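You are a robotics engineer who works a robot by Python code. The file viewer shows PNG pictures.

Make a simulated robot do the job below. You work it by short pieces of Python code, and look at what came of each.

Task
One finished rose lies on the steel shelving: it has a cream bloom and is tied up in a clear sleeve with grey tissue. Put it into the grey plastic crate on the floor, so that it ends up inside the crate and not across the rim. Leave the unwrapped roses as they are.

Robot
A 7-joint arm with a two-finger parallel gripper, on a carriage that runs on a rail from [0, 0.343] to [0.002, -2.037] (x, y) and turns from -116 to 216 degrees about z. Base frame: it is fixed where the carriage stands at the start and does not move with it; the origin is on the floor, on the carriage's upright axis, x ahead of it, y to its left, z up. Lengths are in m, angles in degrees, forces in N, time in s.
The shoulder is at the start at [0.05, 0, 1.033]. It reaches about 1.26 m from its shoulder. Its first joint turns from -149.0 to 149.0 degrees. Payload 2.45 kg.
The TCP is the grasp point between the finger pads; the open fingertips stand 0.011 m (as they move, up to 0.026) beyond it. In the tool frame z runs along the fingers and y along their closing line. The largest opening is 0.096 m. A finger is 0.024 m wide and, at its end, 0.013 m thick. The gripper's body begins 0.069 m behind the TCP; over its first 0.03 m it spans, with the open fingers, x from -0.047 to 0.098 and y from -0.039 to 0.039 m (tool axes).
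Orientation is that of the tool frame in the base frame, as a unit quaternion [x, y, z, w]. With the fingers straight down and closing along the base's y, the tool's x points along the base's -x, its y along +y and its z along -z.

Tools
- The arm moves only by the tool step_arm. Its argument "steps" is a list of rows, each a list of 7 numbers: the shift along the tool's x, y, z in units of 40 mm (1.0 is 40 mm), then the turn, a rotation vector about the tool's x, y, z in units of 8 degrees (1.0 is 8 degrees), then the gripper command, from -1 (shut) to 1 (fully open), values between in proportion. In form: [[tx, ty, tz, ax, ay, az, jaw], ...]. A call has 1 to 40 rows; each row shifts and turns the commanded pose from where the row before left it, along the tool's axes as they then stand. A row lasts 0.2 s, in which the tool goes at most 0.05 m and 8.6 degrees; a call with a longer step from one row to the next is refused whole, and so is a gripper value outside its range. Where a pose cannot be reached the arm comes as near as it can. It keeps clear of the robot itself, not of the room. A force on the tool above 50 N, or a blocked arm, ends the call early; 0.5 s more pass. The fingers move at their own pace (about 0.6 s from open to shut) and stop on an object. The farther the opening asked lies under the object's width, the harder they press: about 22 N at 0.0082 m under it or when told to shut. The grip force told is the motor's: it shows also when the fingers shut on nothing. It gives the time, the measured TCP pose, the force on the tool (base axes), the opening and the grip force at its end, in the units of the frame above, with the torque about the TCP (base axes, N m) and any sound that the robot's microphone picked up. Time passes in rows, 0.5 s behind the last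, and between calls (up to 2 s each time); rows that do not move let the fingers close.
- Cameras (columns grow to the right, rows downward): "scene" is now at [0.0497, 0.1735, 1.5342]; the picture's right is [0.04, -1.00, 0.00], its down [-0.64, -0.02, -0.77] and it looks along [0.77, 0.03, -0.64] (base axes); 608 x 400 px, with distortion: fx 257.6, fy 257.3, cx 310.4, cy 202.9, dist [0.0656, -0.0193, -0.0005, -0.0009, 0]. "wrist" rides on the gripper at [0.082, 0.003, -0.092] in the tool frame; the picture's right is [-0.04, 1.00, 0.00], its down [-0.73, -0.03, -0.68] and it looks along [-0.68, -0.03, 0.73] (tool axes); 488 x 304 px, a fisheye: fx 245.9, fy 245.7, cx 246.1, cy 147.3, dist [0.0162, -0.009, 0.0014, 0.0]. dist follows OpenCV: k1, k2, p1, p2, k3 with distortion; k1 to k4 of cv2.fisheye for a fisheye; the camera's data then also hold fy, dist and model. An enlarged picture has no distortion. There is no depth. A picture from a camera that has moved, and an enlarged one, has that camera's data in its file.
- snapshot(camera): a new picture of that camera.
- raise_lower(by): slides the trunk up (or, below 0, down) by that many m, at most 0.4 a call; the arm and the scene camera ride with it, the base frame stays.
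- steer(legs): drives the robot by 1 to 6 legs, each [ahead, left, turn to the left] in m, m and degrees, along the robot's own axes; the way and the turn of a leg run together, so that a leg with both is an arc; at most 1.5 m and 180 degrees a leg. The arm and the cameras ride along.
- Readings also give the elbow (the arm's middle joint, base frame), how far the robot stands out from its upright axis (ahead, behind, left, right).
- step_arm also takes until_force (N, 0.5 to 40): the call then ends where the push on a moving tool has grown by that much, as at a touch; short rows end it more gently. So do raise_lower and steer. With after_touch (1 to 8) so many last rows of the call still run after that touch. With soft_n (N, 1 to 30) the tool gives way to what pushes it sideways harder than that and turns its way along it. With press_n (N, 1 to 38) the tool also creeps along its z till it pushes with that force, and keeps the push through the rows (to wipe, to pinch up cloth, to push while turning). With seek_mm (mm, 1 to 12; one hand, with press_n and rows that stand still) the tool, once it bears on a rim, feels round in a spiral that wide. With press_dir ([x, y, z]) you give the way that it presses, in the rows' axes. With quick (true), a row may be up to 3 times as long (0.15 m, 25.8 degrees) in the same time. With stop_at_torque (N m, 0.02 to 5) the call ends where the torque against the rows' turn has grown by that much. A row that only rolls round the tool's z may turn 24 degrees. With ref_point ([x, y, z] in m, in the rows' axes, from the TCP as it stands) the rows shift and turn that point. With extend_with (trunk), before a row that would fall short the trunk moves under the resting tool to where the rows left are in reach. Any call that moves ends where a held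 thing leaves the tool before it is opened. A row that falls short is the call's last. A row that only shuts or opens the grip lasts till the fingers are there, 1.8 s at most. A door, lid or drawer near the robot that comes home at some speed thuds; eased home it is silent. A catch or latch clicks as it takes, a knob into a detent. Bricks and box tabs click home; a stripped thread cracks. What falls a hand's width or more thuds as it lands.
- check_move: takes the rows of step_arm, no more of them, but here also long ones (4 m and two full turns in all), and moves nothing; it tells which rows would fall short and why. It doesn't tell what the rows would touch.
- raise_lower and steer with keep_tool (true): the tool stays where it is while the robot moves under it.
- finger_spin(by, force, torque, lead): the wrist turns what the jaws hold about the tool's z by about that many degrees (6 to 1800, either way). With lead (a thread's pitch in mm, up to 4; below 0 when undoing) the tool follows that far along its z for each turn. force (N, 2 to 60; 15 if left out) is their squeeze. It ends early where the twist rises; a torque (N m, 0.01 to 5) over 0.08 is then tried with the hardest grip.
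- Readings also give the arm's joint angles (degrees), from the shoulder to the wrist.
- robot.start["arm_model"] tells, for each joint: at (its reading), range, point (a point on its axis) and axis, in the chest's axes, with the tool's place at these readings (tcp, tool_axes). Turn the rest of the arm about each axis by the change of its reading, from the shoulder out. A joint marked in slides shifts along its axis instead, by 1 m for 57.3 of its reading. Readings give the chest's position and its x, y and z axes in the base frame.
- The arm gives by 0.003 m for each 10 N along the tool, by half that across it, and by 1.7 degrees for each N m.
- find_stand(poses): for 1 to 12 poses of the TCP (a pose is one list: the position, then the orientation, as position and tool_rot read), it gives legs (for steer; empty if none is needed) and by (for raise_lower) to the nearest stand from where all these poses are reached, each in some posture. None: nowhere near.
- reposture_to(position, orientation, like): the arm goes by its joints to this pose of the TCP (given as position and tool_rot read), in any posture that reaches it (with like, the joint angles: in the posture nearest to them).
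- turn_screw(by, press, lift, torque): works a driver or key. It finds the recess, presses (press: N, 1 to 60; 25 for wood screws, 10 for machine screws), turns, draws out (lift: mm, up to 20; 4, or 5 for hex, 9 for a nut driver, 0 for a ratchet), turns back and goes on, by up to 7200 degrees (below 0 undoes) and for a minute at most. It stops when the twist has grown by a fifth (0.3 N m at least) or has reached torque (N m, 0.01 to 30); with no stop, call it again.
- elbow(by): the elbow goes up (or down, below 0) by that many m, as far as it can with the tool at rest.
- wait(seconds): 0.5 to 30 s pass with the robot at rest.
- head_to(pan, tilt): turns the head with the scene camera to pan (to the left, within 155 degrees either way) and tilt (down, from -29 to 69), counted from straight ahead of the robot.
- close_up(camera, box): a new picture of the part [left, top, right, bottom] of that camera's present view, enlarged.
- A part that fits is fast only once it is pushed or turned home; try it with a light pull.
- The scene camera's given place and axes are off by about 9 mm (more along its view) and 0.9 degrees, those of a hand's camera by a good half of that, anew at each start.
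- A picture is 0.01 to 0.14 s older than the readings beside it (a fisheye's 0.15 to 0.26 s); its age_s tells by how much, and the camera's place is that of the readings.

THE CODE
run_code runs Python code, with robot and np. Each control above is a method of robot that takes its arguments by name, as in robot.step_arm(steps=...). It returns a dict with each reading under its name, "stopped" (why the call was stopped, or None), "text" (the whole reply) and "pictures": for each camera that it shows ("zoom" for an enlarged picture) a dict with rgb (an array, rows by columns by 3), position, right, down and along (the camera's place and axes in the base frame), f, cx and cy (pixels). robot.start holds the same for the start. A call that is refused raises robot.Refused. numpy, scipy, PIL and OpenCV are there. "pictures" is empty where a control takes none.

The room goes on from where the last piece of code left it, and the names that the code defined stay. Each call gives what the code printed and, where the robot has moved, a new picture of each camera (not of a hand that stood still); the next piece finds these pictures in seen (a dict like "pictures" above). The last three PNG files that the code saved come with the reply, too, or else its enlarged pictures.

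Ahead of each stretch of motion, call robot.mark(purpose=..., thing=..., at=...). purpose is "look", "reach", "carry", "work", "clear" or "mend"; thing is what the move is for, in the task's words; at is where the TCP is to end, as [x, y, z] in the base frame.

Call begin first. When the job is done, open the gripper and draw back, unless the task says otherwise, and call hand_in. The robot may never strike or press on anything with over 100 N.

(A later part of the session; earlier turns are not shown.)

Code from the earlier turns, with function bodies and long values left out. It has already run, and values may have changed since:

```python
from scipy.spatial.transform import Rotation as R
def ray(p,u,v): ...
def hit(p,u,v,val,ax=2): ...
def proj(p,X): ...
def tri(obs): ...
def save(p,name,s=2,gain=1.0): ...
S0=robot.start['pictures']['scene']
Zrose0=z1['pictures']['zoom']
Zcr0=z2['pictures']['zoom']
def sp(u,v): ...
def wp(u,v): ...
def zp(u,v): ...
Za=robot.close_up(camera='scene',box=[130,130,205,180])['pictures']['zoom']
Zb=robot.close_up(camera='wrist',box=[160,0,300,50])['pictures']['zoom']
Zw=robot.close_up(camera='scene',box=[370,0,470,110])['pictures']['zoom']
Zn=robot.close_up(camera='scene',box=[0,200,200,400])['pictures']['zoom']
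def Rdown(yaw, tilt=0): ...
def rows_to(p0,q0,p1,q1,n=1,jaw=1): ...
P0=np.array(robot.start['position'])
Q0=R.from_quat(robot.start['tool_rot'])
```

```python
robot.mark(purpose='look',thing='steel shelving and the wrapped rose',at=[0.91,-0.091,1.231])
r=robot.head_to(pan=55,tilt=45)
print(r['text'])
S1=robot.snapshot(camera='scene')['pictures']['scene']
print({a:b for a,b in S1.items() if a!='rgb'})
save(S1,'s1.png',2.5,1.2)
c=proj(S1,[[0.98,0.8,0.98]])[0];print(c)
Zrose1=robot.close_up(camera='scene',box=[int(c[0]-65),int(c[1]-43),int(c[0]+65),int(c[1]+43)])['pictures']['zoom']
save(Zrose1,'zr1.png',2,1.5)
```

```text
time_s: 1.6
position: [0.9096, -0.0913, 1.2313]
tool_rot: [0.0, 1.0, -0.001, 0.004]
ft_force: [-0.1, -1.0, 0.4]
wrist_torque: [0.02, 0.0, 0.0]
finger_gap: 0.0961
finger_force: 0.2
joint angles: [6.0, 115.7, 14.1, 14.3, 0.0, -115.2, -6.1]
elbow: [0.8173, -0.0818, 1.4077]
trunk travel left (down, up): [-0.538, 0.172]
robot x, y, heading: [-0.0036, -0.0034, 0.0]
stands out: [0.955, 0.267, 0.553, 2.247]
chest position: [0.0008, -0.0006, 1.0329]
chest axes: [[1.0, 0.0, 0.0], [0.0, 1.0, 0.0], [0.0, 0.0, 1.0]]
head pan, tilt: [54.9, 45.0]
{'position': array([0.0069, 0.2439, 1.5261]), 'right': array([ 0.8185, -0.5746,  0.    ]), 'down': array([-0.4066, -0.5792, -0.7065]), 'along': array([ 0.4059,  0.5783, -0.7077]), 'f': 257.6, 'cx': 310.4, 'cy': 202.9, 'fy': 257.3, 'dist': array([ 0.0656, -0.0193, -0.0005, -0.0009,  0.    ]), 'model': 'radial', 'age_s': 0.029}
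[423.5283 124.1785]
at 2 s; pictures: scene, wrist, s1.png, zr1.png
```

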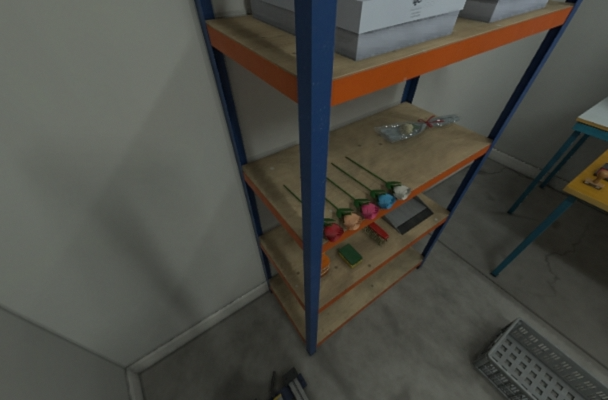

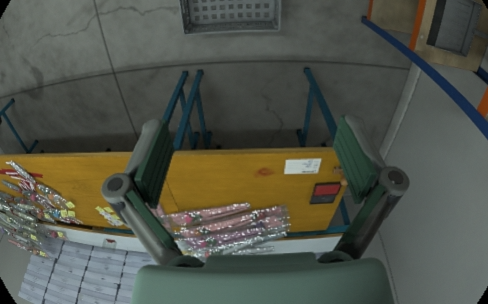

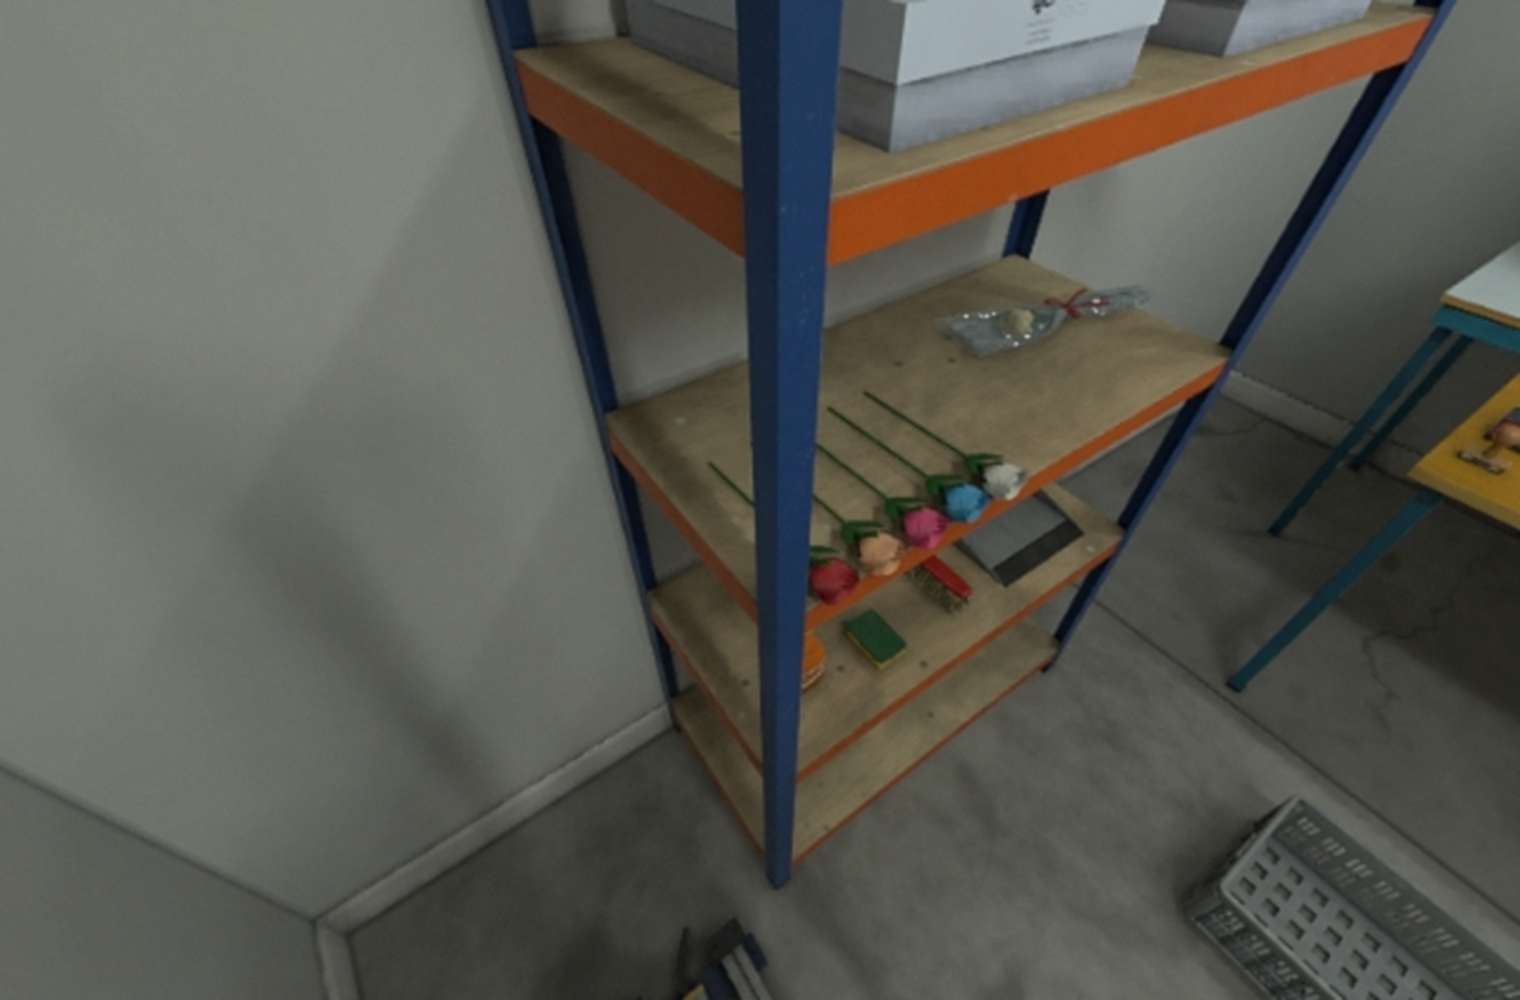

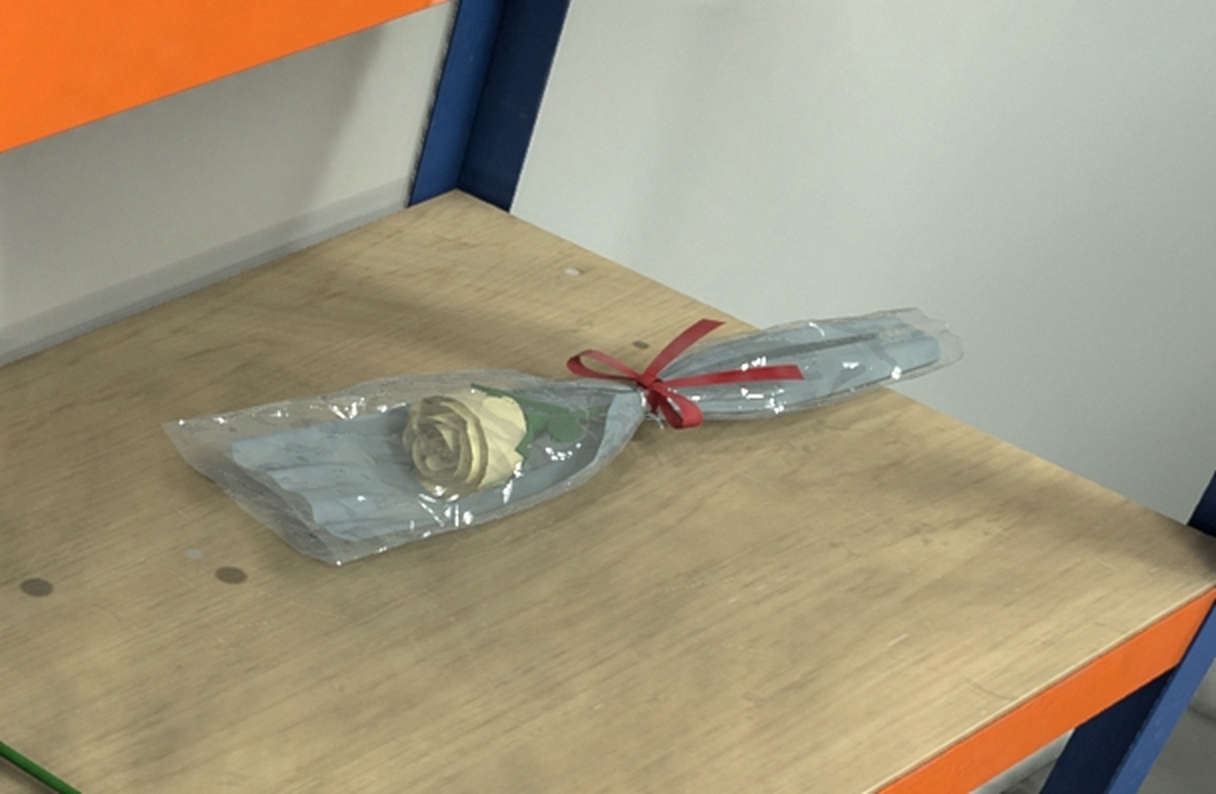

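```python
print('near post foot',hit(S1,*sp(779,888),0),'far foot',hit(S1,*sp(1046,671),0),'back foot',hit(S1,*sp(674,730),0))
for uv in [(838,5),(822,330),(806,600),(793,860)]: print('post right edge',hit(S1,*sp(*uv),0.552,1))
for uv in [(832,200),(1431,17),(828,265),(1410,62),(1228,358),(1122,537)]: print(uv,hit(S1,*sp(*uv),0.556,1))
pairs={'knot dark':((Zrose0,181,373),(Zrose1,*zp(231,575))),
'knot far':((Za,*zp(609,332)),(Zrose1,*zp(641,344))),
'knot white':((Za,*zp(426,268)),(Zrose1,*zp(571,271))),
'corner':((Za,*zp(143,219)),(Zrose1,*zp(457,190))),
'bow':((Za,*zp(633,385)),(Zrose1,*zp(648,381))),
'mouthL':((Zrose0,82,317),(Zrose1,*zp(163,424))),
'mouthR':((Zrose0,234,341),(Zrose1,*zp(337,566))),
'tailR':((Za,*zp(1093,145)),(Zrose1,*zp(963,350))),
'tailL':((Za,*zp(985,103)),(Zrose1,*zp(916,308))),
'bloomc':((Za,*zp(345,655)),(Zrose1,*zp(428,452)))}
for k,v in pairs.items(): print(k,tri(v),hit(*v[0],0.97),hit(*v[1],0.97))
# arm cross-section
sh=np.array([0.0508,-0.0006,1.0329]);ax=np.array([0.8962,-0.095,0.4333]);lat=np.array([0.1054,0.9944,0]);up=np.cross(ax,lat)
for w in (0.03,0.04,0.05):
    out=[]
    for uv,sg in [((1040,650),1),((1203,662),-1),((1003,668),1)]:
        o,d=ray(S0,*sp(*uv));t=(sg*w-(o-sh)@lat)/(d@lat);X=o+t*d-sh;out.append((round(X@ax,3),round(X@up,3)))
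    print(w,out)
o,d=ray(Zw,*zp(640,0));wp_=np.array([0.9081,-0.0914,1.4474]);print('wrist top',np.linalg.norm(np.cross(wp_-o,d)))
for uv in [(715,135),(715,112)]:
    o,d=ray(Zw,*zp(*uv));t=(0-(o-sh)@lat)/(d@lat);X=o+t*d-sh;print('cable',X@ax,X@up)
```

```text
near post foot [0.2435 0.5722 0.    ] far foot [1.1148 0.5824 0.    ] back foot [0.2278 1.0008 0.    ]
post right edge [0.2594 0.552  1.4709]
post right edge [0.2609 0.552  1.2994]
post right edge [0.2595 0.552  0.9954]
post right edge [0.2605 0.552  0.1965]
(832, 200) [0.2662 0.556  1.3806]
(1431, 17) [1.0575 0.556  1.3877]
(828, 265) [0.2661 0.556  1.3415]
(1410, 62) [1.0719 0.556  1.3468]
(1228, 358) [1.0452 0.556  0.9879]
(1122, 537) [1.034  0.556  0.6002]
knot dark (array([0.7847, 0.8434, 0.9336]), [0.0007749657170836416, 0.0007749657170836647]) [0.7391 0.8019 0.97  ] [0.738  0.8075 0.97  ]
knot far (array([1.1127, 0.8742, 0.936 ]), [0.0003105623412576079, 0.00031056234125791327]) [1.0517 0.834  0.97  ] [1.0496 0.8382 0.97  ]
knot white (array([1.1541, 0.9507, 0.9336]), [0.0004649487028160421, 0.00046494870281602724]) [1.0863 0.903  0.97  ] [1.0846 0.9079 0.97  ]
corner (array([1.1714, 1.0457, 0.9393]), [0.0005459730097198212, 0.0005459730097198949]) [1.1125 0.9998 0.97  ] [1.1116 1.0045 0.97  ]
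bow (array([1.0181, 0.8108, 0.9725]), [0.00032188479355951767, 0.00032188479355973066]) [1.023  0.8141 0.97  ] [1.022 0.813 0.97 ]
mouthL (array([0.8086, 0.9183, 0.9664]), [0.001190753519607109, 0.0011907535196067312]) [0.802  0.9119 0.97  ] [0.8053 0.9157 0.97  ]
mouthR (array([0.7812, 0.7872, 0.968 ]), [0.0010037664239768793, 0.0010037664239768548]) [0.7772 0.7838 0.97  ] [0.7801 0.7865 0.97  ]
tailR (array([1.2141, 0.7633, 0.9486]), [0.0010344862443901232, 0.0010344862443901484]) [1.1695 0.7406 0.97  ] [1.1716 0.7452 0.97  ]
tailL (array([1.2253, 0.7992, 0.9549]), [0.0006206564117693044, 0.0006206564117693317]) [1.196  0.7837 0.97  ] [1.1917 0.7838 0.97  ]
bloomc (array([0.9309, 0.8585, 0.9415]), [8.196846819796407e-05, 8.196846819805068e-05]) [0.8886 0.8256 0.97  ] [0.8857 0.8284 0.97  ]
0.03 [(np.float64(0.319), np.float64(-0.011)), (np.float64(0.301), np.float64(0.076)), (np.float64(0.325), np.float64(-0.113))]
0.04 [(np.float64(0.311), np.float64(0.022)), (np.float64(0.306), np.float64(0.057)), (np.float64(0.317), np.float64(-0.073))]
0.05 [(np.float64(0.302), np.float64(0.055)), (np.float64(0.311), np.float64(0.038)), (np.float64(0.308), np.float64(-0.033))]
wrist top 0.04720836600411939
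cable 0.8479036959080222 0.07439171882931143
cable 0.8567699510295439 0.07587887650276867
at 2 s; pictures: none, as the robot has not moved
```

```python
robot.mark(purpose='reach',thing='finished rose in the clear sleeve',at=[0.91,0.243,1.231])
r=robot.steer(legs=[[0,0.335,0]])
print(r['text'])
if not r['stopped']:
    r=robot.raise_lower(by=0.08,keep_tool=True)
    print(r['text'])
```

```text
time_s: 4.0
position: [0.9085, 0.2498, 1.2312]
tool_rot: [-0.002, 1.0, -0.001, 0.005]
ft_force: [-0.4, 0.0, 0.1]
wrist_torque: [-0.01, -0.01, 0.05]
finger_gap: 0.0961
finger_force: 0.1
joint angles: [6.0, 115.7, 14.1, 14.3, 0.0, -115.2, -6.1]
elbow: [0.818, 0.258, 1.405]
trunk travel left (down, up): [-0.538, 0.172]
robot x, y, heading: [-0.0011, 0.3398, 0.4]
stands out: [0.955, 0.267, 0.327, 2.585]
chest position: [0.0003, 0.3381, 1.0331]
chest axes: [[1.0, 0.0031, 0.0], [-0.0031, 1.0, -0.0001], [0.0, 0.0001, 1.0]]
head pan, tilt: [54.9, 45.0]
time_s: 5.9
position: [0.9086, 0.2497, 1.2306]
tool_rot: [-0.002, 1.0, 0.0, 0.005]
ft_force: [-1.1, 0.4, 0.3]
wrist_torque: [-0.03, -0.01, 0.01]
finger_gap: 0.0961
finger_force: 0.1
joint angles: [6.1, 111.1, 13.2, 13.4, 0.0, -110.6, -6.1]
elbow: [0.8127, 0.2582, 1.4108]
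trunk travel left (down, up): [-0.618, 0.092]
robot x, y, heading: [-0.0009, 0.3377, 0.0]
stands out: [0.956, 0.267, 0.327, 2.586]
chest position: [-0.0002, 0.3391, 1.1151]
chest axes: [[1.0, 0.003, 0.0], [-0.003, 1.0, 0.0], [0.0, 0.0, 1.0]]
head pan, tilt: [54.9, 45.0]
at 6 s; pictures: scene, wrist
```

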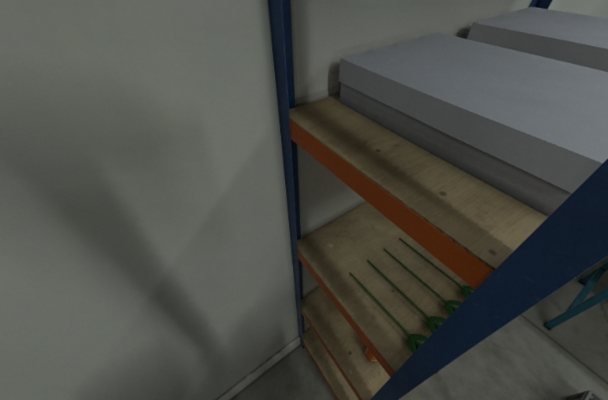

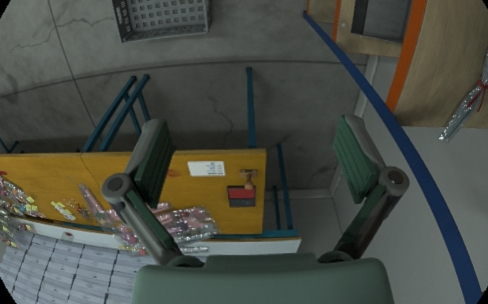

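```python
S2=seen['scene'];W2=seen['wrist']
Zs2=robot.close_up(camera='scene',box=[280,190,440,300])['pictures']['zoom']
save(Zs2,'zs2.png',2,1.7)
Zw2=robot.close_up(camera='wrist',box=[400,30,488,150])['pictures']['zoom']
save(Zw2,'zw2.png',2,1.7)
```

```text
at 6 s; pictures: zs2.png, zw2.png
```

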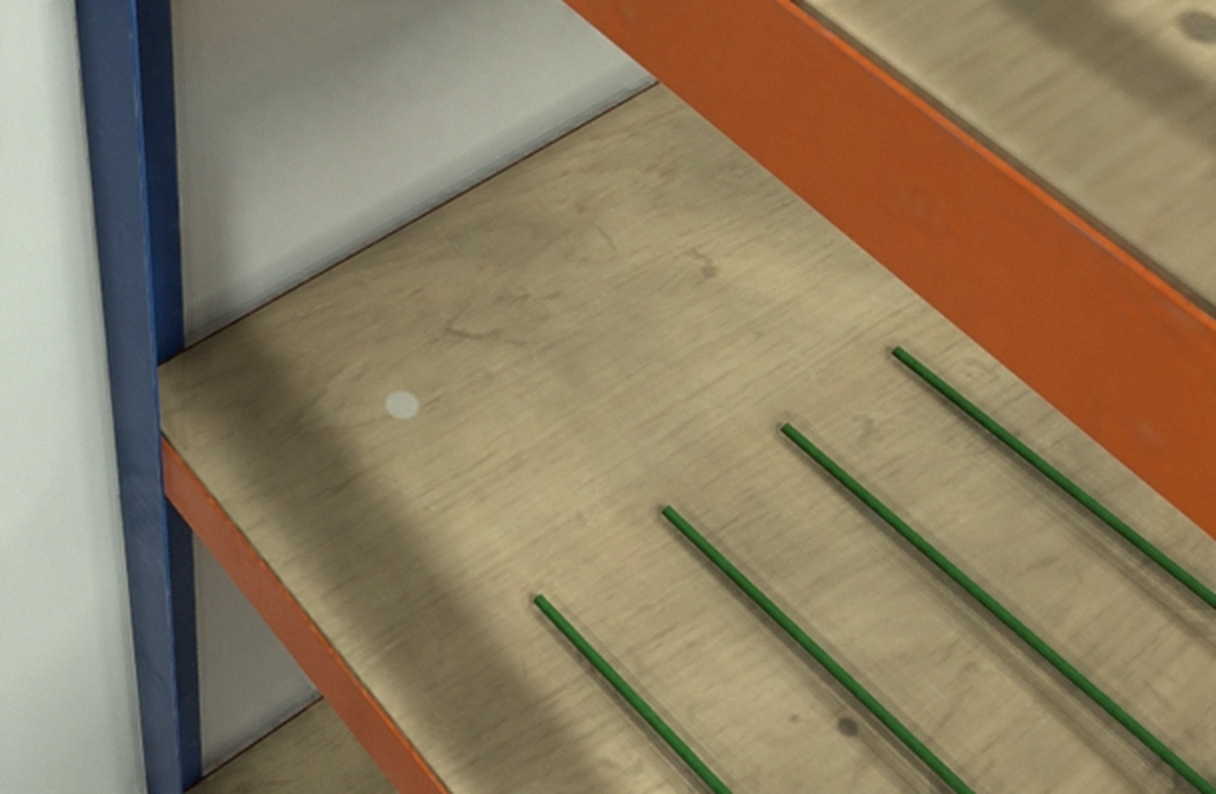

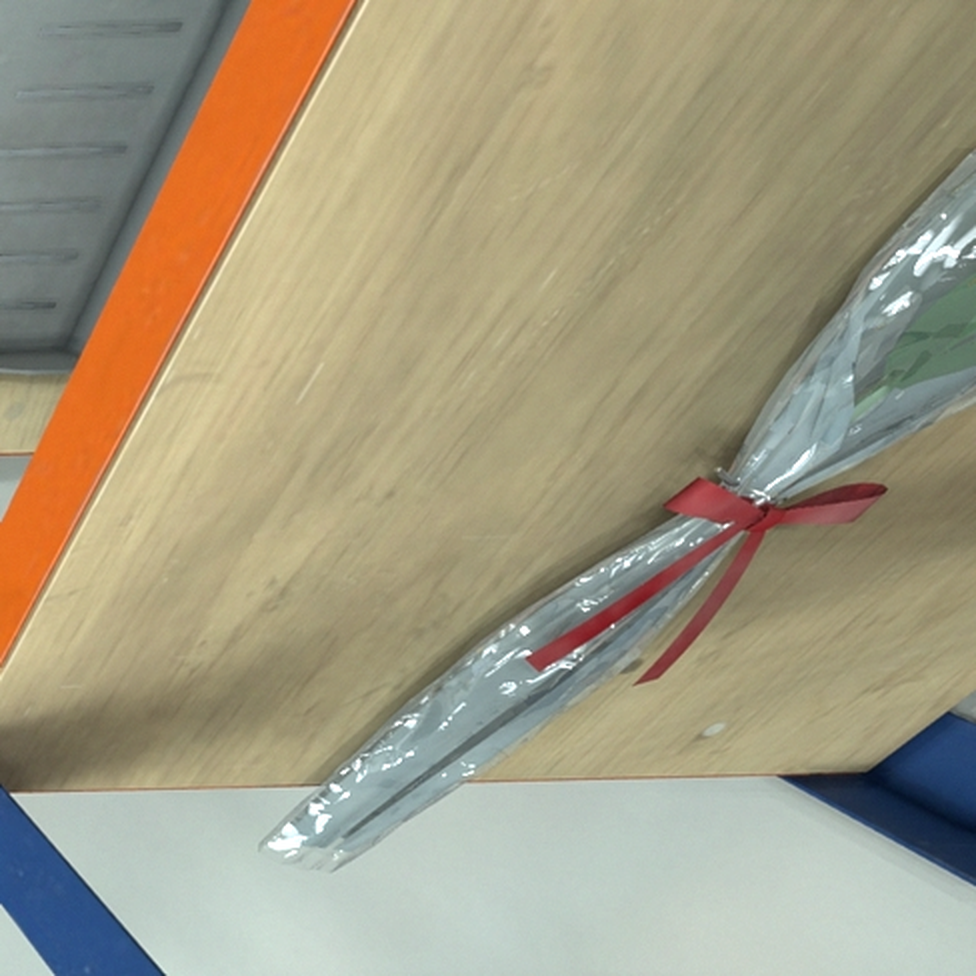

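```python
print('stem red',tri([(Zs2,*zp(538,598)),(Zn,*zp(85,481))]))
print('stem pink',tri([(Zs2,*zp(785,427)),(Zn,*zp(264,274))]))
print('stem blue',tri([(Zs2,*zp(896,350)),(Zn,*zp(335,193))]))
print('knot',tri([(Zs2,*zp(847,726)),(Zn,*zp(346,388))]))
for k,uv in {'knot white':(714,730),'knot far':(632,666),'corner':(867,771),'bow':(767,516),'tailR':(259,850),'tailL':(333,872)}.items():
    print(k,tri([*pairs[k],(Zw2,*zp(*uv))]))
print('rib tip',tri([(Za,*zp(862,272)),(Zrose1,*zp(800,372)),(Zw2,*zp(533,665))]))
print('rib tip2',tri([(Za,*zp(685,251)),(Zrose1,*zp(713,321)),(Zw2,*zp(646,682))]))
for uv in [(355,5),(3,665)]: print(hit(Zw2,*zp(*uv),0.95))
```

```text
stem red (array([0.3095, 0.8269, 0.9551]), [0.0008887029596174593, 0.0008887029596174077])
stem pink (array([0.4461, 0.8276, 0.9571]), [0.00037806853775374465, 0.0003780685377535962])
stem blue (array([0.5145, 0.8282, 0.9574]), [0.0004498262782156826, 0.00044982627821566243])
knot (array([0.3709, 0.7227, 0.9521]), [2.2076286092057214e-05, 2.2076286091969918e-05])
knot white (array([1.1222, 0.9269, 0.9422]), [0.008008726403351981, 0.009334280111990553, 0.017224793146151725])
knot far (array([1.0826, 0.8525, 0.9447]), [0.007705446592987598, 0.008826968551078177, 0.016413258926512343])
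corner (array([1.1524, 1.0294, 0.9402]), [0.008350799803406177, 0.009602435763803903, 0.01791984926848994])
bow (array([0.9985, 0.7959, 0.9766]), [0.0075813896171973445, 0.007384088469850643, 0.014873388005505883])
tailR (array([1.176 , 0.7411, 0.9589]), [0.008026432958031834, 0.010707038691451589, 0.018636283788779098])
tailL (array([1.1849, 0.7757, 0.9663]), [0.008964198864904373, 0.008495714790359333, 0.01721250667487486])
rib tip (array([1.0568, 0.757 , 0.9798]), [0.007460581824221206, 0.007764931884362214, 0.015089427807585603])
rib tip2 (array([1.0683, 0.8126, 0.9784]), [0.007872424074525574, 0.007938122540439534, 0.015623191905912132])
[0.8481 0.5519 0.95  ]
[1.0571 0.549  0.95  ]
at 6 s; pictures: none, as the robot has not moved
```

```python
from scipy.spatial.transform import Slerp
def pose(r): return np.array(r['position']),R.from_quat(r['tool_rot'])
def lean(yaw,tilt,az):
    # upright hand turned by yaw, fingers leaning by tilt toward azimuth az
    a=np.radians(az); k=np.array([np.sin(a),-np.cos(a),0])
    return R.from_rotvec(k*np.radians(tilt))*Rdown(yaw)
def bez(P,t):
    P=[np.array(p,float) for p in P]
    while len(P)>1: P=[a+(b-a)*t for a,b in zip(P[:-1],P[1:])]
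    return P[0]
def ease(n,ramp=3):
    w=np.array([min(1,(i+.6)/ramp,(n-i-.4)/ramp) for i in range(n)]);return np.cumsum(w)/w.sum()
def path(P,q0,q1,n,j0,j1,ramp=3,rot=lambda s:s):
    ts=np.linspace(0,1,400);pts=np.array([bez(P,t) for t in ts])
    L=np.r_[0,np.cumsum(np.linalg.norm(np.diff(pts,axis=0),axis=1))];L/=L[-1]
    sl=Slerp([0,1],R.concatenate([q0,q1]))
    out=[]
    for s_ in ease(n,ramp):
        s_=min(s_,1.0)
        out.append((bez(P,np.interp(s_,L,ts)),sl(float(np.clip(rot(s_),0,1))),j0+(j1-j0)*s_))
    return out
def torows(p0,q0,way):
    rows=[]
    for p,q,j in way:
        rows.append([float(x) for x in [*(q0.inv().apply(p-p0)/0.04),*((q0.inv()*q).as_rotvec(degrees=True)/8),j]])
        p0,q0=p,q
    return rows
p,q=pose(r)
q1=lean(-10,6,24);print(q1.as_matrix()[:,2])
goal=[0.925,0.655,1.025]
way=path([p,[0.909,0.30,1.05],[0.91,0.38,1.025],goal],q,q1,16,1,1)
for w in way: print(w[0])
rows=torows(p,q,way)
chk=robot.check_move(steps=rows)['text'];print(chk)
if 'every row' in chk:
    robot.mark(purpose='reach',thing='finished rose in the clear sleeve',at=goal)
    r=robot.step_arm(steps=rows);print(r['text'])
```

```text
[ 0.0955  0.0425 -0.9945]
[0.9086 0.2518 1.2232]
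[0.9087 0.2578 1.2037]
[0.9088 0.2692 1.1725]
[0.909  0.2859 1.1379]
[0.9095 0.3076 1.1064]
[0.9102 0.3353 1.0799]
[0.9113 0.368  1.0601]
[0.9127 0.4038 1.0466]
[0.9143 0.4411 1.0378]
[0.916  0.479  1.0321]
[0.9178 0.5172 1.0287]
[0.9197 0.5554 1.0266]
[0.9217 0.5937 1.0255]
[0.9235 0.6269 1.0251]
[0.9246 0.6473 1.025 ]
[0.925 0.655 1.025]
every row is in reach
time_s: 9.6
position: [0.9252, 0.6559, 1.0261]
tool_rot: [0.088, 0.995, 0.024, 0.047]
ft_force: [0.1, 0.2, 0.4]
wrist_torque: [-0.02, 0.01, -0.02]
finger_gap: 0.0961
finger_force: 0.0
joint angles: [-19.6, 97.9, 13.0, 13.2, 0.3, -91.8, 30.0]
elbow: [0.8084, 0.6149, 1.2248]
joints allow a turn about the tool's z of: [140.0, -200.0]
trunk travel left (down, up): [-0.618, 0.092]
robot x, y, heading: [-0.0009, 0.3376, 0.0]
stands out: [0.968, 0.267, 0.382, 2.586]
chest position: [-0.0003, 0.339, 1.1149]
chest axes: [[1.0, 0.003, 0.0], [-0.003, 1.0, 0.0], [0.0, 0.0, 1.0]]
head pan, tilt: [54.9, 45.0]
at 10 s; pictures: scene, wrist
```

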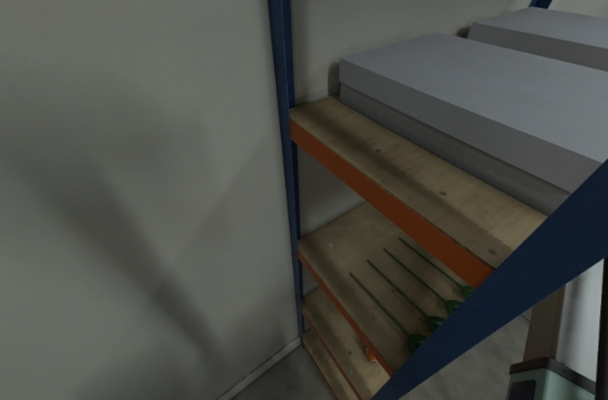

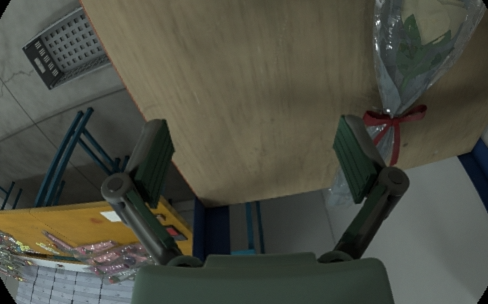

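```python
W3=seen['wrist']
save(W3,'w3.png',3,1.6)
Zw3=robot.close_up(camera='wrist',box=[345,60,445,170])['pictures']['zoom']
save(Zw3,'zw3.png',2,1.8)
Zw3b=robot.close_up(camera='wrist',box=[360,0,488,110])['pictures']['zoom']
save(Zw3b,'zw3b.png',2,1.8)
```

```text
at 10 s; pictures: w3.png, zw3.png, zw3b.png
```

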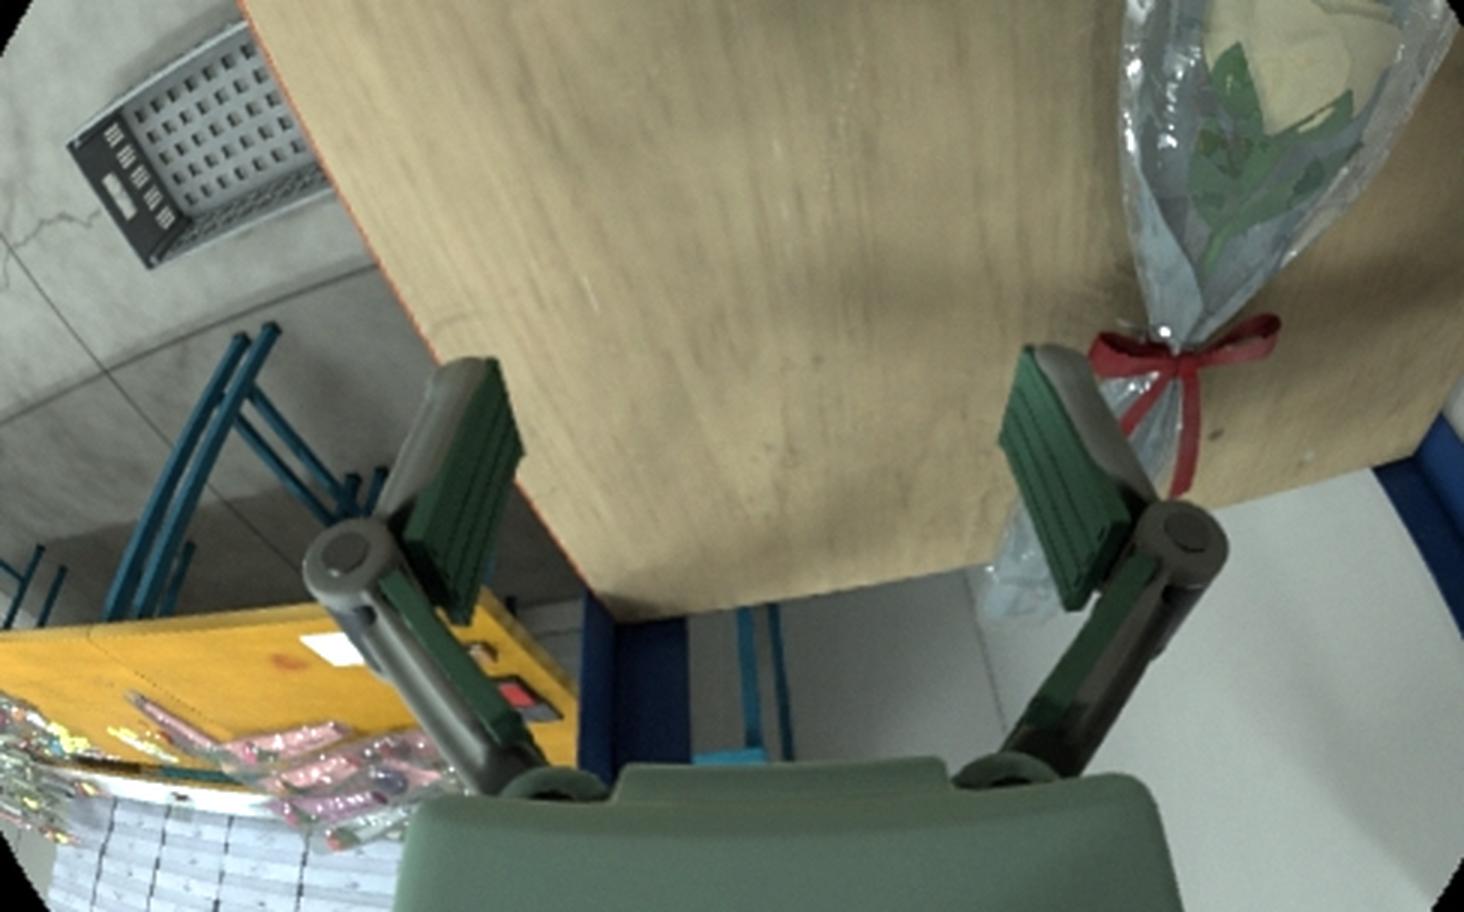

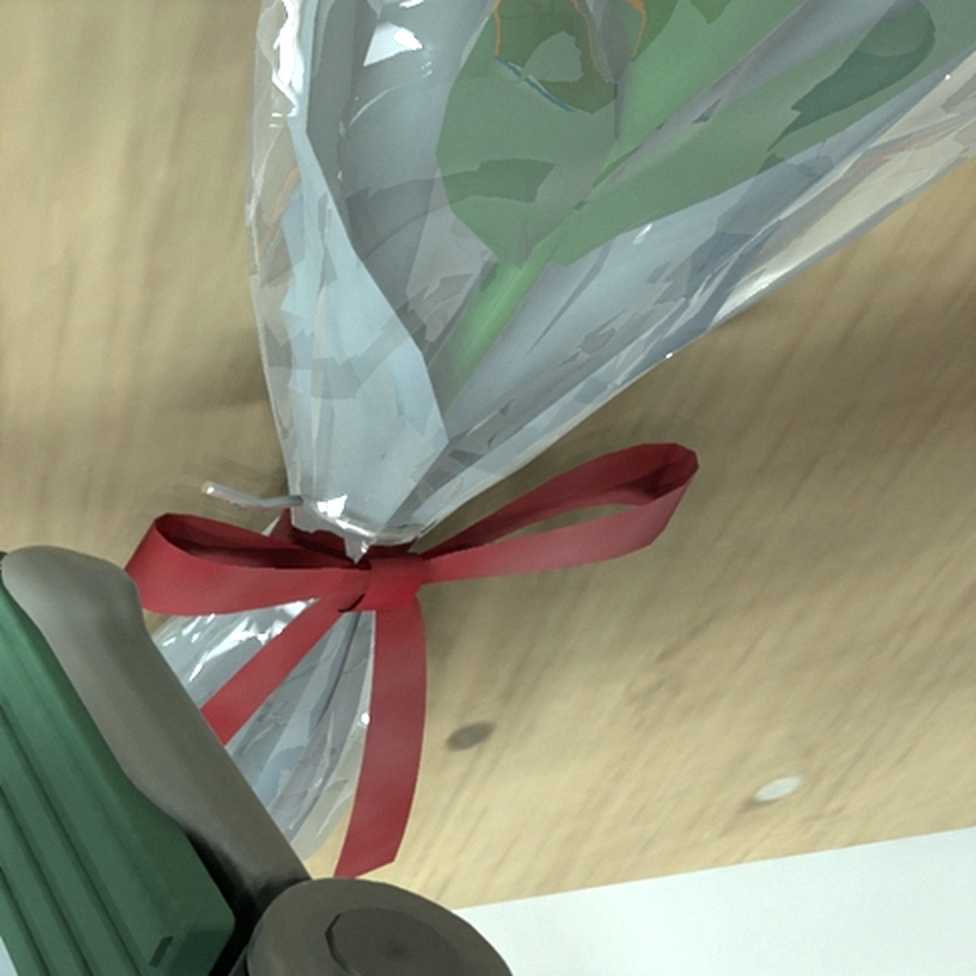

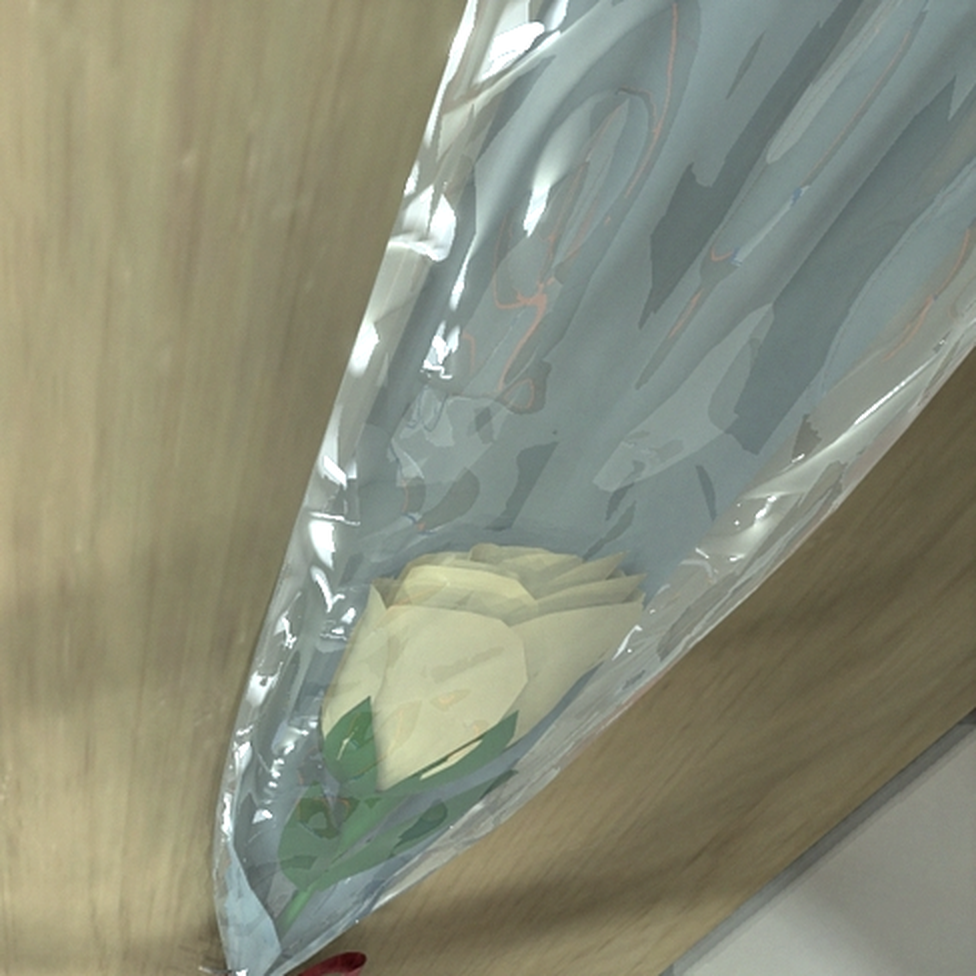

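```python
for k,a,b in [('knot white',(714,730),(779,789)),('knot far',(632,666),(470,736)),('bow',(767,516),(394,585)),('wire tip',(720,470),(207,487)),('rib tip2',(646,682),(364,869)),('stem node',(872,393),(520,265))]:
    print(k,tri([(Zw2,*zp(*a)),(Zw3,*zp(*b))]))
print('corner',tri([(Zw2,*zp(867,771)),(W3,*wp(1415,456))]))
print('scratch',tri([(Zw2,*zp(308,382)),(W3,*wp(590,292))]))
for zz in (0.96,0.965,0.97):
    print(zz,'neck',hit(Zw3,*zp(290,520),zz),hit(Zw3,*zp(420,545),zz),hit(Zw3,*zp(355,530),zz))
print('bloom',hit(Zw3b,*zp(470,650),0.98),hit(Zw3b,*zp(500,570),0.985))
print('tail',hit(W3,*wp(1015,612),0.965),hit(Zw2,*zp(296,861),0.965))
print('shelf corner near post',hit(W3,*wp(615,620),0.95))
```

```text
knot white (array([1.1128, 0.9049, 0.9377]), [0.0019274528141719426, 0.0019274528141719992])
knot far (array([1.0762, 0.8355, 0.9384]), [0.0015432985798045857, 0.0015432985798047685])
bow (array([0.9951, 0.7836, 0.9692]), [0.0018908498998738226, 0.0018908498998740195])
wire tip (array([0.9802, 0.761 , 0.9606]), [0.000506802661784475, 0.0005068026617846496])
rib tip2 (array([1.0622, 0.797 , 0.9717]), [0.001233597560533828, 0.0012335975605343346])
stem node (array([0.9571, 0.7943, 0.9568]), [0.0009007190925568876, 0.0009007190925566334])
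corner (array([1.1401, 1.0025, 0.9379]), [0.0031291363863406546, 0.0031291363863404607])
scratch (array([0.9507, 0.6129, 0.9402]), [0.0003515421089495351, 0.00035154210894959494])
0.96 neck [0.9906 0.7746 0.96  ] [1.0006 0.7946 0.96  ] [0.9951 0.7843 0.96  ]
0.965 neck [0.9855 0.7711 0.965 ] [0.9952 0.7904 0.965 ] [0.9898 0.7805 0.965 ]
0.97 neck [0.9805 0.7677 0.97  ] [0.9898 0.7863 0.97  ] [0.9846 0.7767 0.97  ]
bloom [0.8849 0.7909 0.98  ] [0.8705 0.7845 0.985 ]
tail [1.1429 0.7404 0.965 ] [1.1613 0.7261 0.965 ]
shelf corner near post [1.1136 0.5629 0.95  ]
at 10 s; pictures: none, as the robot has not moved
```

```python
p,q=pose(r)
qg=Rdown(-13.5,6)
goal=np.array([0.9845,0.786,1.008])
way=path([p,[0.975,0.70,1.026],[0.982,0.765,1.026],goal],q,qg,7,1,0.8,ramp=2.5)
for w in way: print(w[0])
rows=torows(p,q,way)
chk=robot.check_move(steps=rows)['text'];print(chk)
if 'every row' in chk:
    robot.mark(purpose='reach',thing='finished rose in the clear sleeve',at=[float(x) for x in goal])
    r=robot.step_arm(steps=rows);print(r['text'])
    W4=robot.snapshot(camera='wrist')['pictures']['wrist']
    save(W4,'w4.png',3,1.6)
    Zw4=robot.close_up(camera='wrist',box=[170,40,330,200])['pictures']['zoom']
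    save(Zw4,'zw4.png',2,1.8)
```

```text
[0.9307 0.661  1.0261]
[0.9441 0.676  1.026 ]
[0.961  0.7023 1.0254]
[0.9731 0.7312 1.0236]
[0.9808 0.7612 1.0189]
[0.9837 0.7798 1.0122]
[0.9845 0.786  1.008 ]
every row is in reach
time_s: 11.5
position: [0.9837, 0.7854, 1.0066]
tool_rot: [0.119, 0.992, -0.006, 0.051]
ft_force: [0.1, 0.9, 0.6]
wrist_torque: [0.01, 0.0, 0.0]
finger_gap: 0.0868
finger_force: 0.2
joint angles: [-26.1, 96.1, 16.1, 16.2, -3.7, -91.5, 39.7]
elbow: [0.8753, 0.7435, 1.2122]
joints allow a turn about the tool's z of: [130.0, -210.0]
trunk travel left (down, up): [-0.618, 0.092]
robot x, y, heading: [-0.0009, 0.3377, 0.0]
stands out: [1.028, 0.267, 0.509, 2.586]
chest position: [-0.0002, 0.339, 1.1149]
chest axes: [[1.0, 0.003, 0.0], [-0.003, 1.0, 0.0], [0.0, 0.0, 1.0]]
head pan, tilt: [54.9, 45.0]
at 12 s; pictures: scene, wrist, w4.png, zw4.png
```

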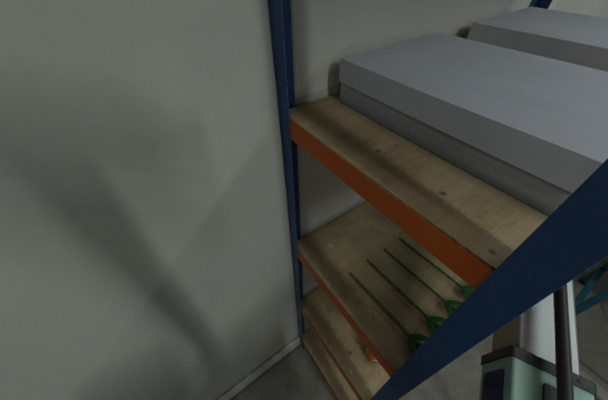

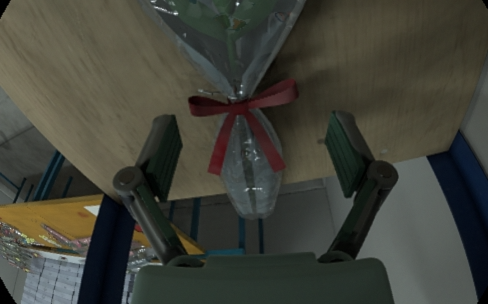

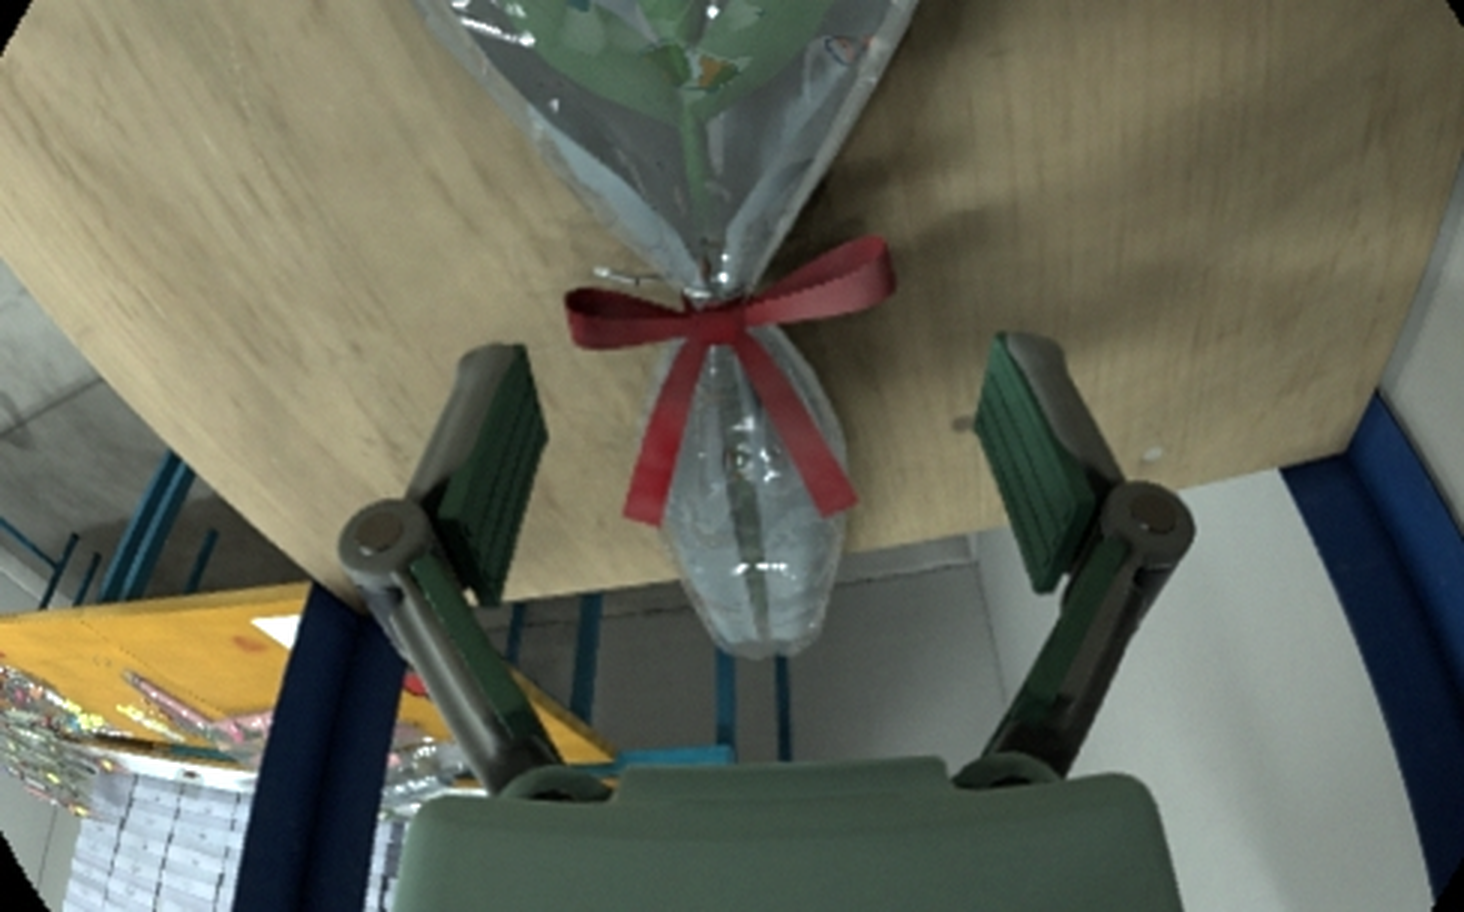

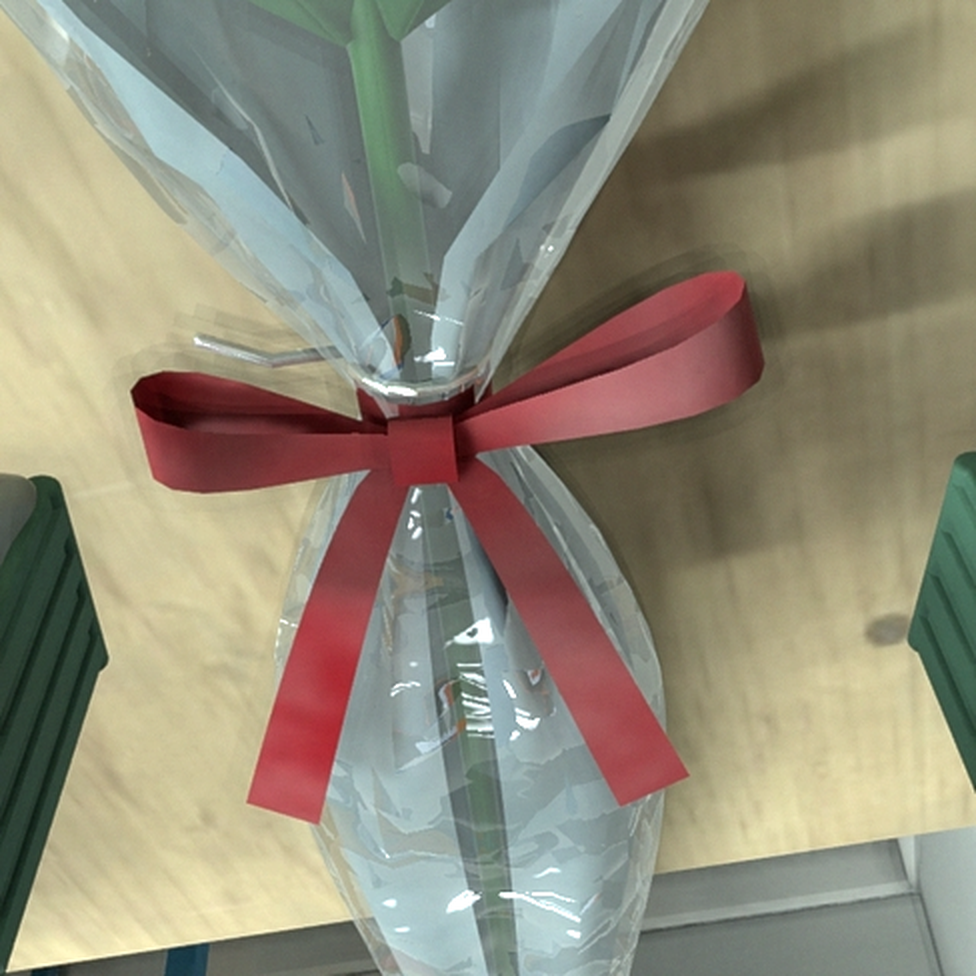

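```python
p,q=pose(r)
for k,a,b,c in [('knot far',(632,666),(470,736),(888,630)),('bow',(767,516),(394,585),(422,452)),('wire tip',(720,470),(207,487),(199,342)),('rib tip2',(646,682),(364,869),(654,790)),('stem node',(872,393),(520,265),(374,42))]:
    X,e=tri([(Zw3,*zp(*b)),(Zw4,*zp(*c))]);X2,e2=tri([(Zw2,*zp(*a)),(Zw3,*zp(*b)),(Zw4,*zp(*c))])
    print(k,X,np.round(e,4),X2,np.round(e2,4),'tool',q.inv().apply(X-p))
print('white',tri([(Zw3,*zp(779,789)),(W4,*wp(1153,454))]))
print('corner',tri([(W3,*wp(1415,456)),(W4,*wp(1347,452))]))
# pad tip corners: intersect with the planes y=+-gap/2 and x=+-0.012 in the tool frame
def toolray(P,u,v):
    o,d=ray(P,u,v);return q.inv().apply(o-p),q.inv().apply(d)
g=r['finger_gap']/2
for name,uv,sy,sx in [('L near',(524,346),-1,1),('L far',(547,437),-1,-1),('R near',(999,334),1,1),('R far',(975,420),1,-1)]:
    o,d=toolray(W4,*wp(*uv))
    print(name,o+d*(sy*g-o[1])/d[1],o+d*(sx*0.011-o[0])/d[0])
print('tail',hit(W4,*wp(765,655),0.955),tri([(W4,*wp(765,655)),(Zw2,*zp(296,861))]))
print('neck',hit(Zw4,*zp(360,400),0.957),hit(Zw4,*zp(492,392),0.957))
```

```text
knot far [1.0684 0.831  0.9445] [0.0009 0.0009] [1.074  0.8327 0.9399] [0.0013 0.0023 0.0013] tool [-0.0648  0.0643  0.0691]
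bow [0.9879 0.7793 0.9766] [0.0009 0.0009] [0.9918 0.7793 0.9722] [0.0021 0.003  0.0016] tool [-0.0024 -0.005   0.0304]
wire tip [0.9745 0.7579 0.9662] [0.0007 0.0007] [0.9773 0.7577 0.9633] [0.0017 0.0018 0.0018] tool [ 0.0066 -0.0289  0.0399]
rib tip2 [1.054  0.7929 0.9774] [0.0005 0.0005] [1.0594 0.7935 0.9737] [0.0014 0.0023 0.0013] tool [-0.0632  0.0239  0.0359]
stem node [0.9489 0.7866 0.9672] [0.001 0.001] [0.9524 0.787  0.9626] [0.0027 0.0027 0.0026] tool [ 0.038  -0.007   0.0357]
white (array([1.103 , 0.8981, 0.9442]), [0.001245693638633469, 0.0012456936386335586])
corner (array([1.1301, 0.9941, 0.9448]), [0.0012842941364013484, 0.001284294136401731])
L near [-0.0002 -0.0434  0.026 ] [ 0.011  -0.037   0.0097]
L far [-0.0238 -0.0434  0.025 ] [-0.011  -0.0378  0.0107]
R near [0.0122 0.0434 0.0074] [0.011  0.0441 0.0091]
R far [-0.0092  0.0434  0.01  ] [-0.011   0.0442  0.012 ]
tail [1.1791 0.7407 0.955 ] (array([1.1727, 0.7414, 0.9558]), [0.0022005639554576327, 0.0022005639554576384])
neck [0.9924 0.7697 0.957 ] [0.9957 0.7853 0.957 ]
at 12 s; pictures: none, as the robot has not moved
```

```python
p,q=pose(r)
qg=Rdown(-12,6)
goal=p+q.apply([0.001,-0.008,0.035]);print(goal)
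mid=p+q.apply([0.001,-0.008,0.012])
way=path([p,mid,goal],q,qg,4,0.8,0.7,ramp=2)
way+=[(goal,qg,0.7),(goal,qg,-1),(goal,qg,-1)]
rows=torows(p,q,way)
chk=robot.check_move(steps=rows)['text'];print(chk)
if 'every row' in chk:
    robot.mark(purpose='reach',thing='finished rose in the clear sleeve',at=[float(x) for x in goal])
    r=robot.step_arm(steps=rows);print(r['text'])
    W5=robot.snapshot(camera='wrist')['pictures']['wrist']
    save(W5,'w5.png',3,1.6)
```

```text
[0.9843 0.777  0.9717]
every row is in reach
time_s: 13.3
position: [0.9857, 0.776, 0.9724]
tool_rot: [0.102, 0.993, -0.004, 0.051]
ft_force: [0.5, 0.5, 2.5]
mean force: [0.31, 0.26, 2.96]
wrist_torque: [0.02, 0.02, -0.03]
finger_gap: 0.0844
finger_force: 21.0
joint angles: [-25.6, 94.2, 15.9, 16.1, -3.5, -89.4, 37.5]
elbow: [0.873, 0.7382, 1.1823]
joints allow a turn about the tool's z of: [130.0, -210.0]
trunk travel left (down, up): [-0.618, 0.092]
robot x, y, heading: [-0.0009, 0.3377, 0.0]
stands out: [1.028, 0.267, 0.499, 2.586]
chest position: [-0.0005, 0.339, 1.1149]
chest axes: [[1.0, 0.003, 0.0002], [-0.003, 1.0, 0.0001], [-0.0002, -0.0001, 1.0]]
head pan, tilt: [54.9, 45.0]
at 13 s; pictures: scene, wrist, w5.png
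```

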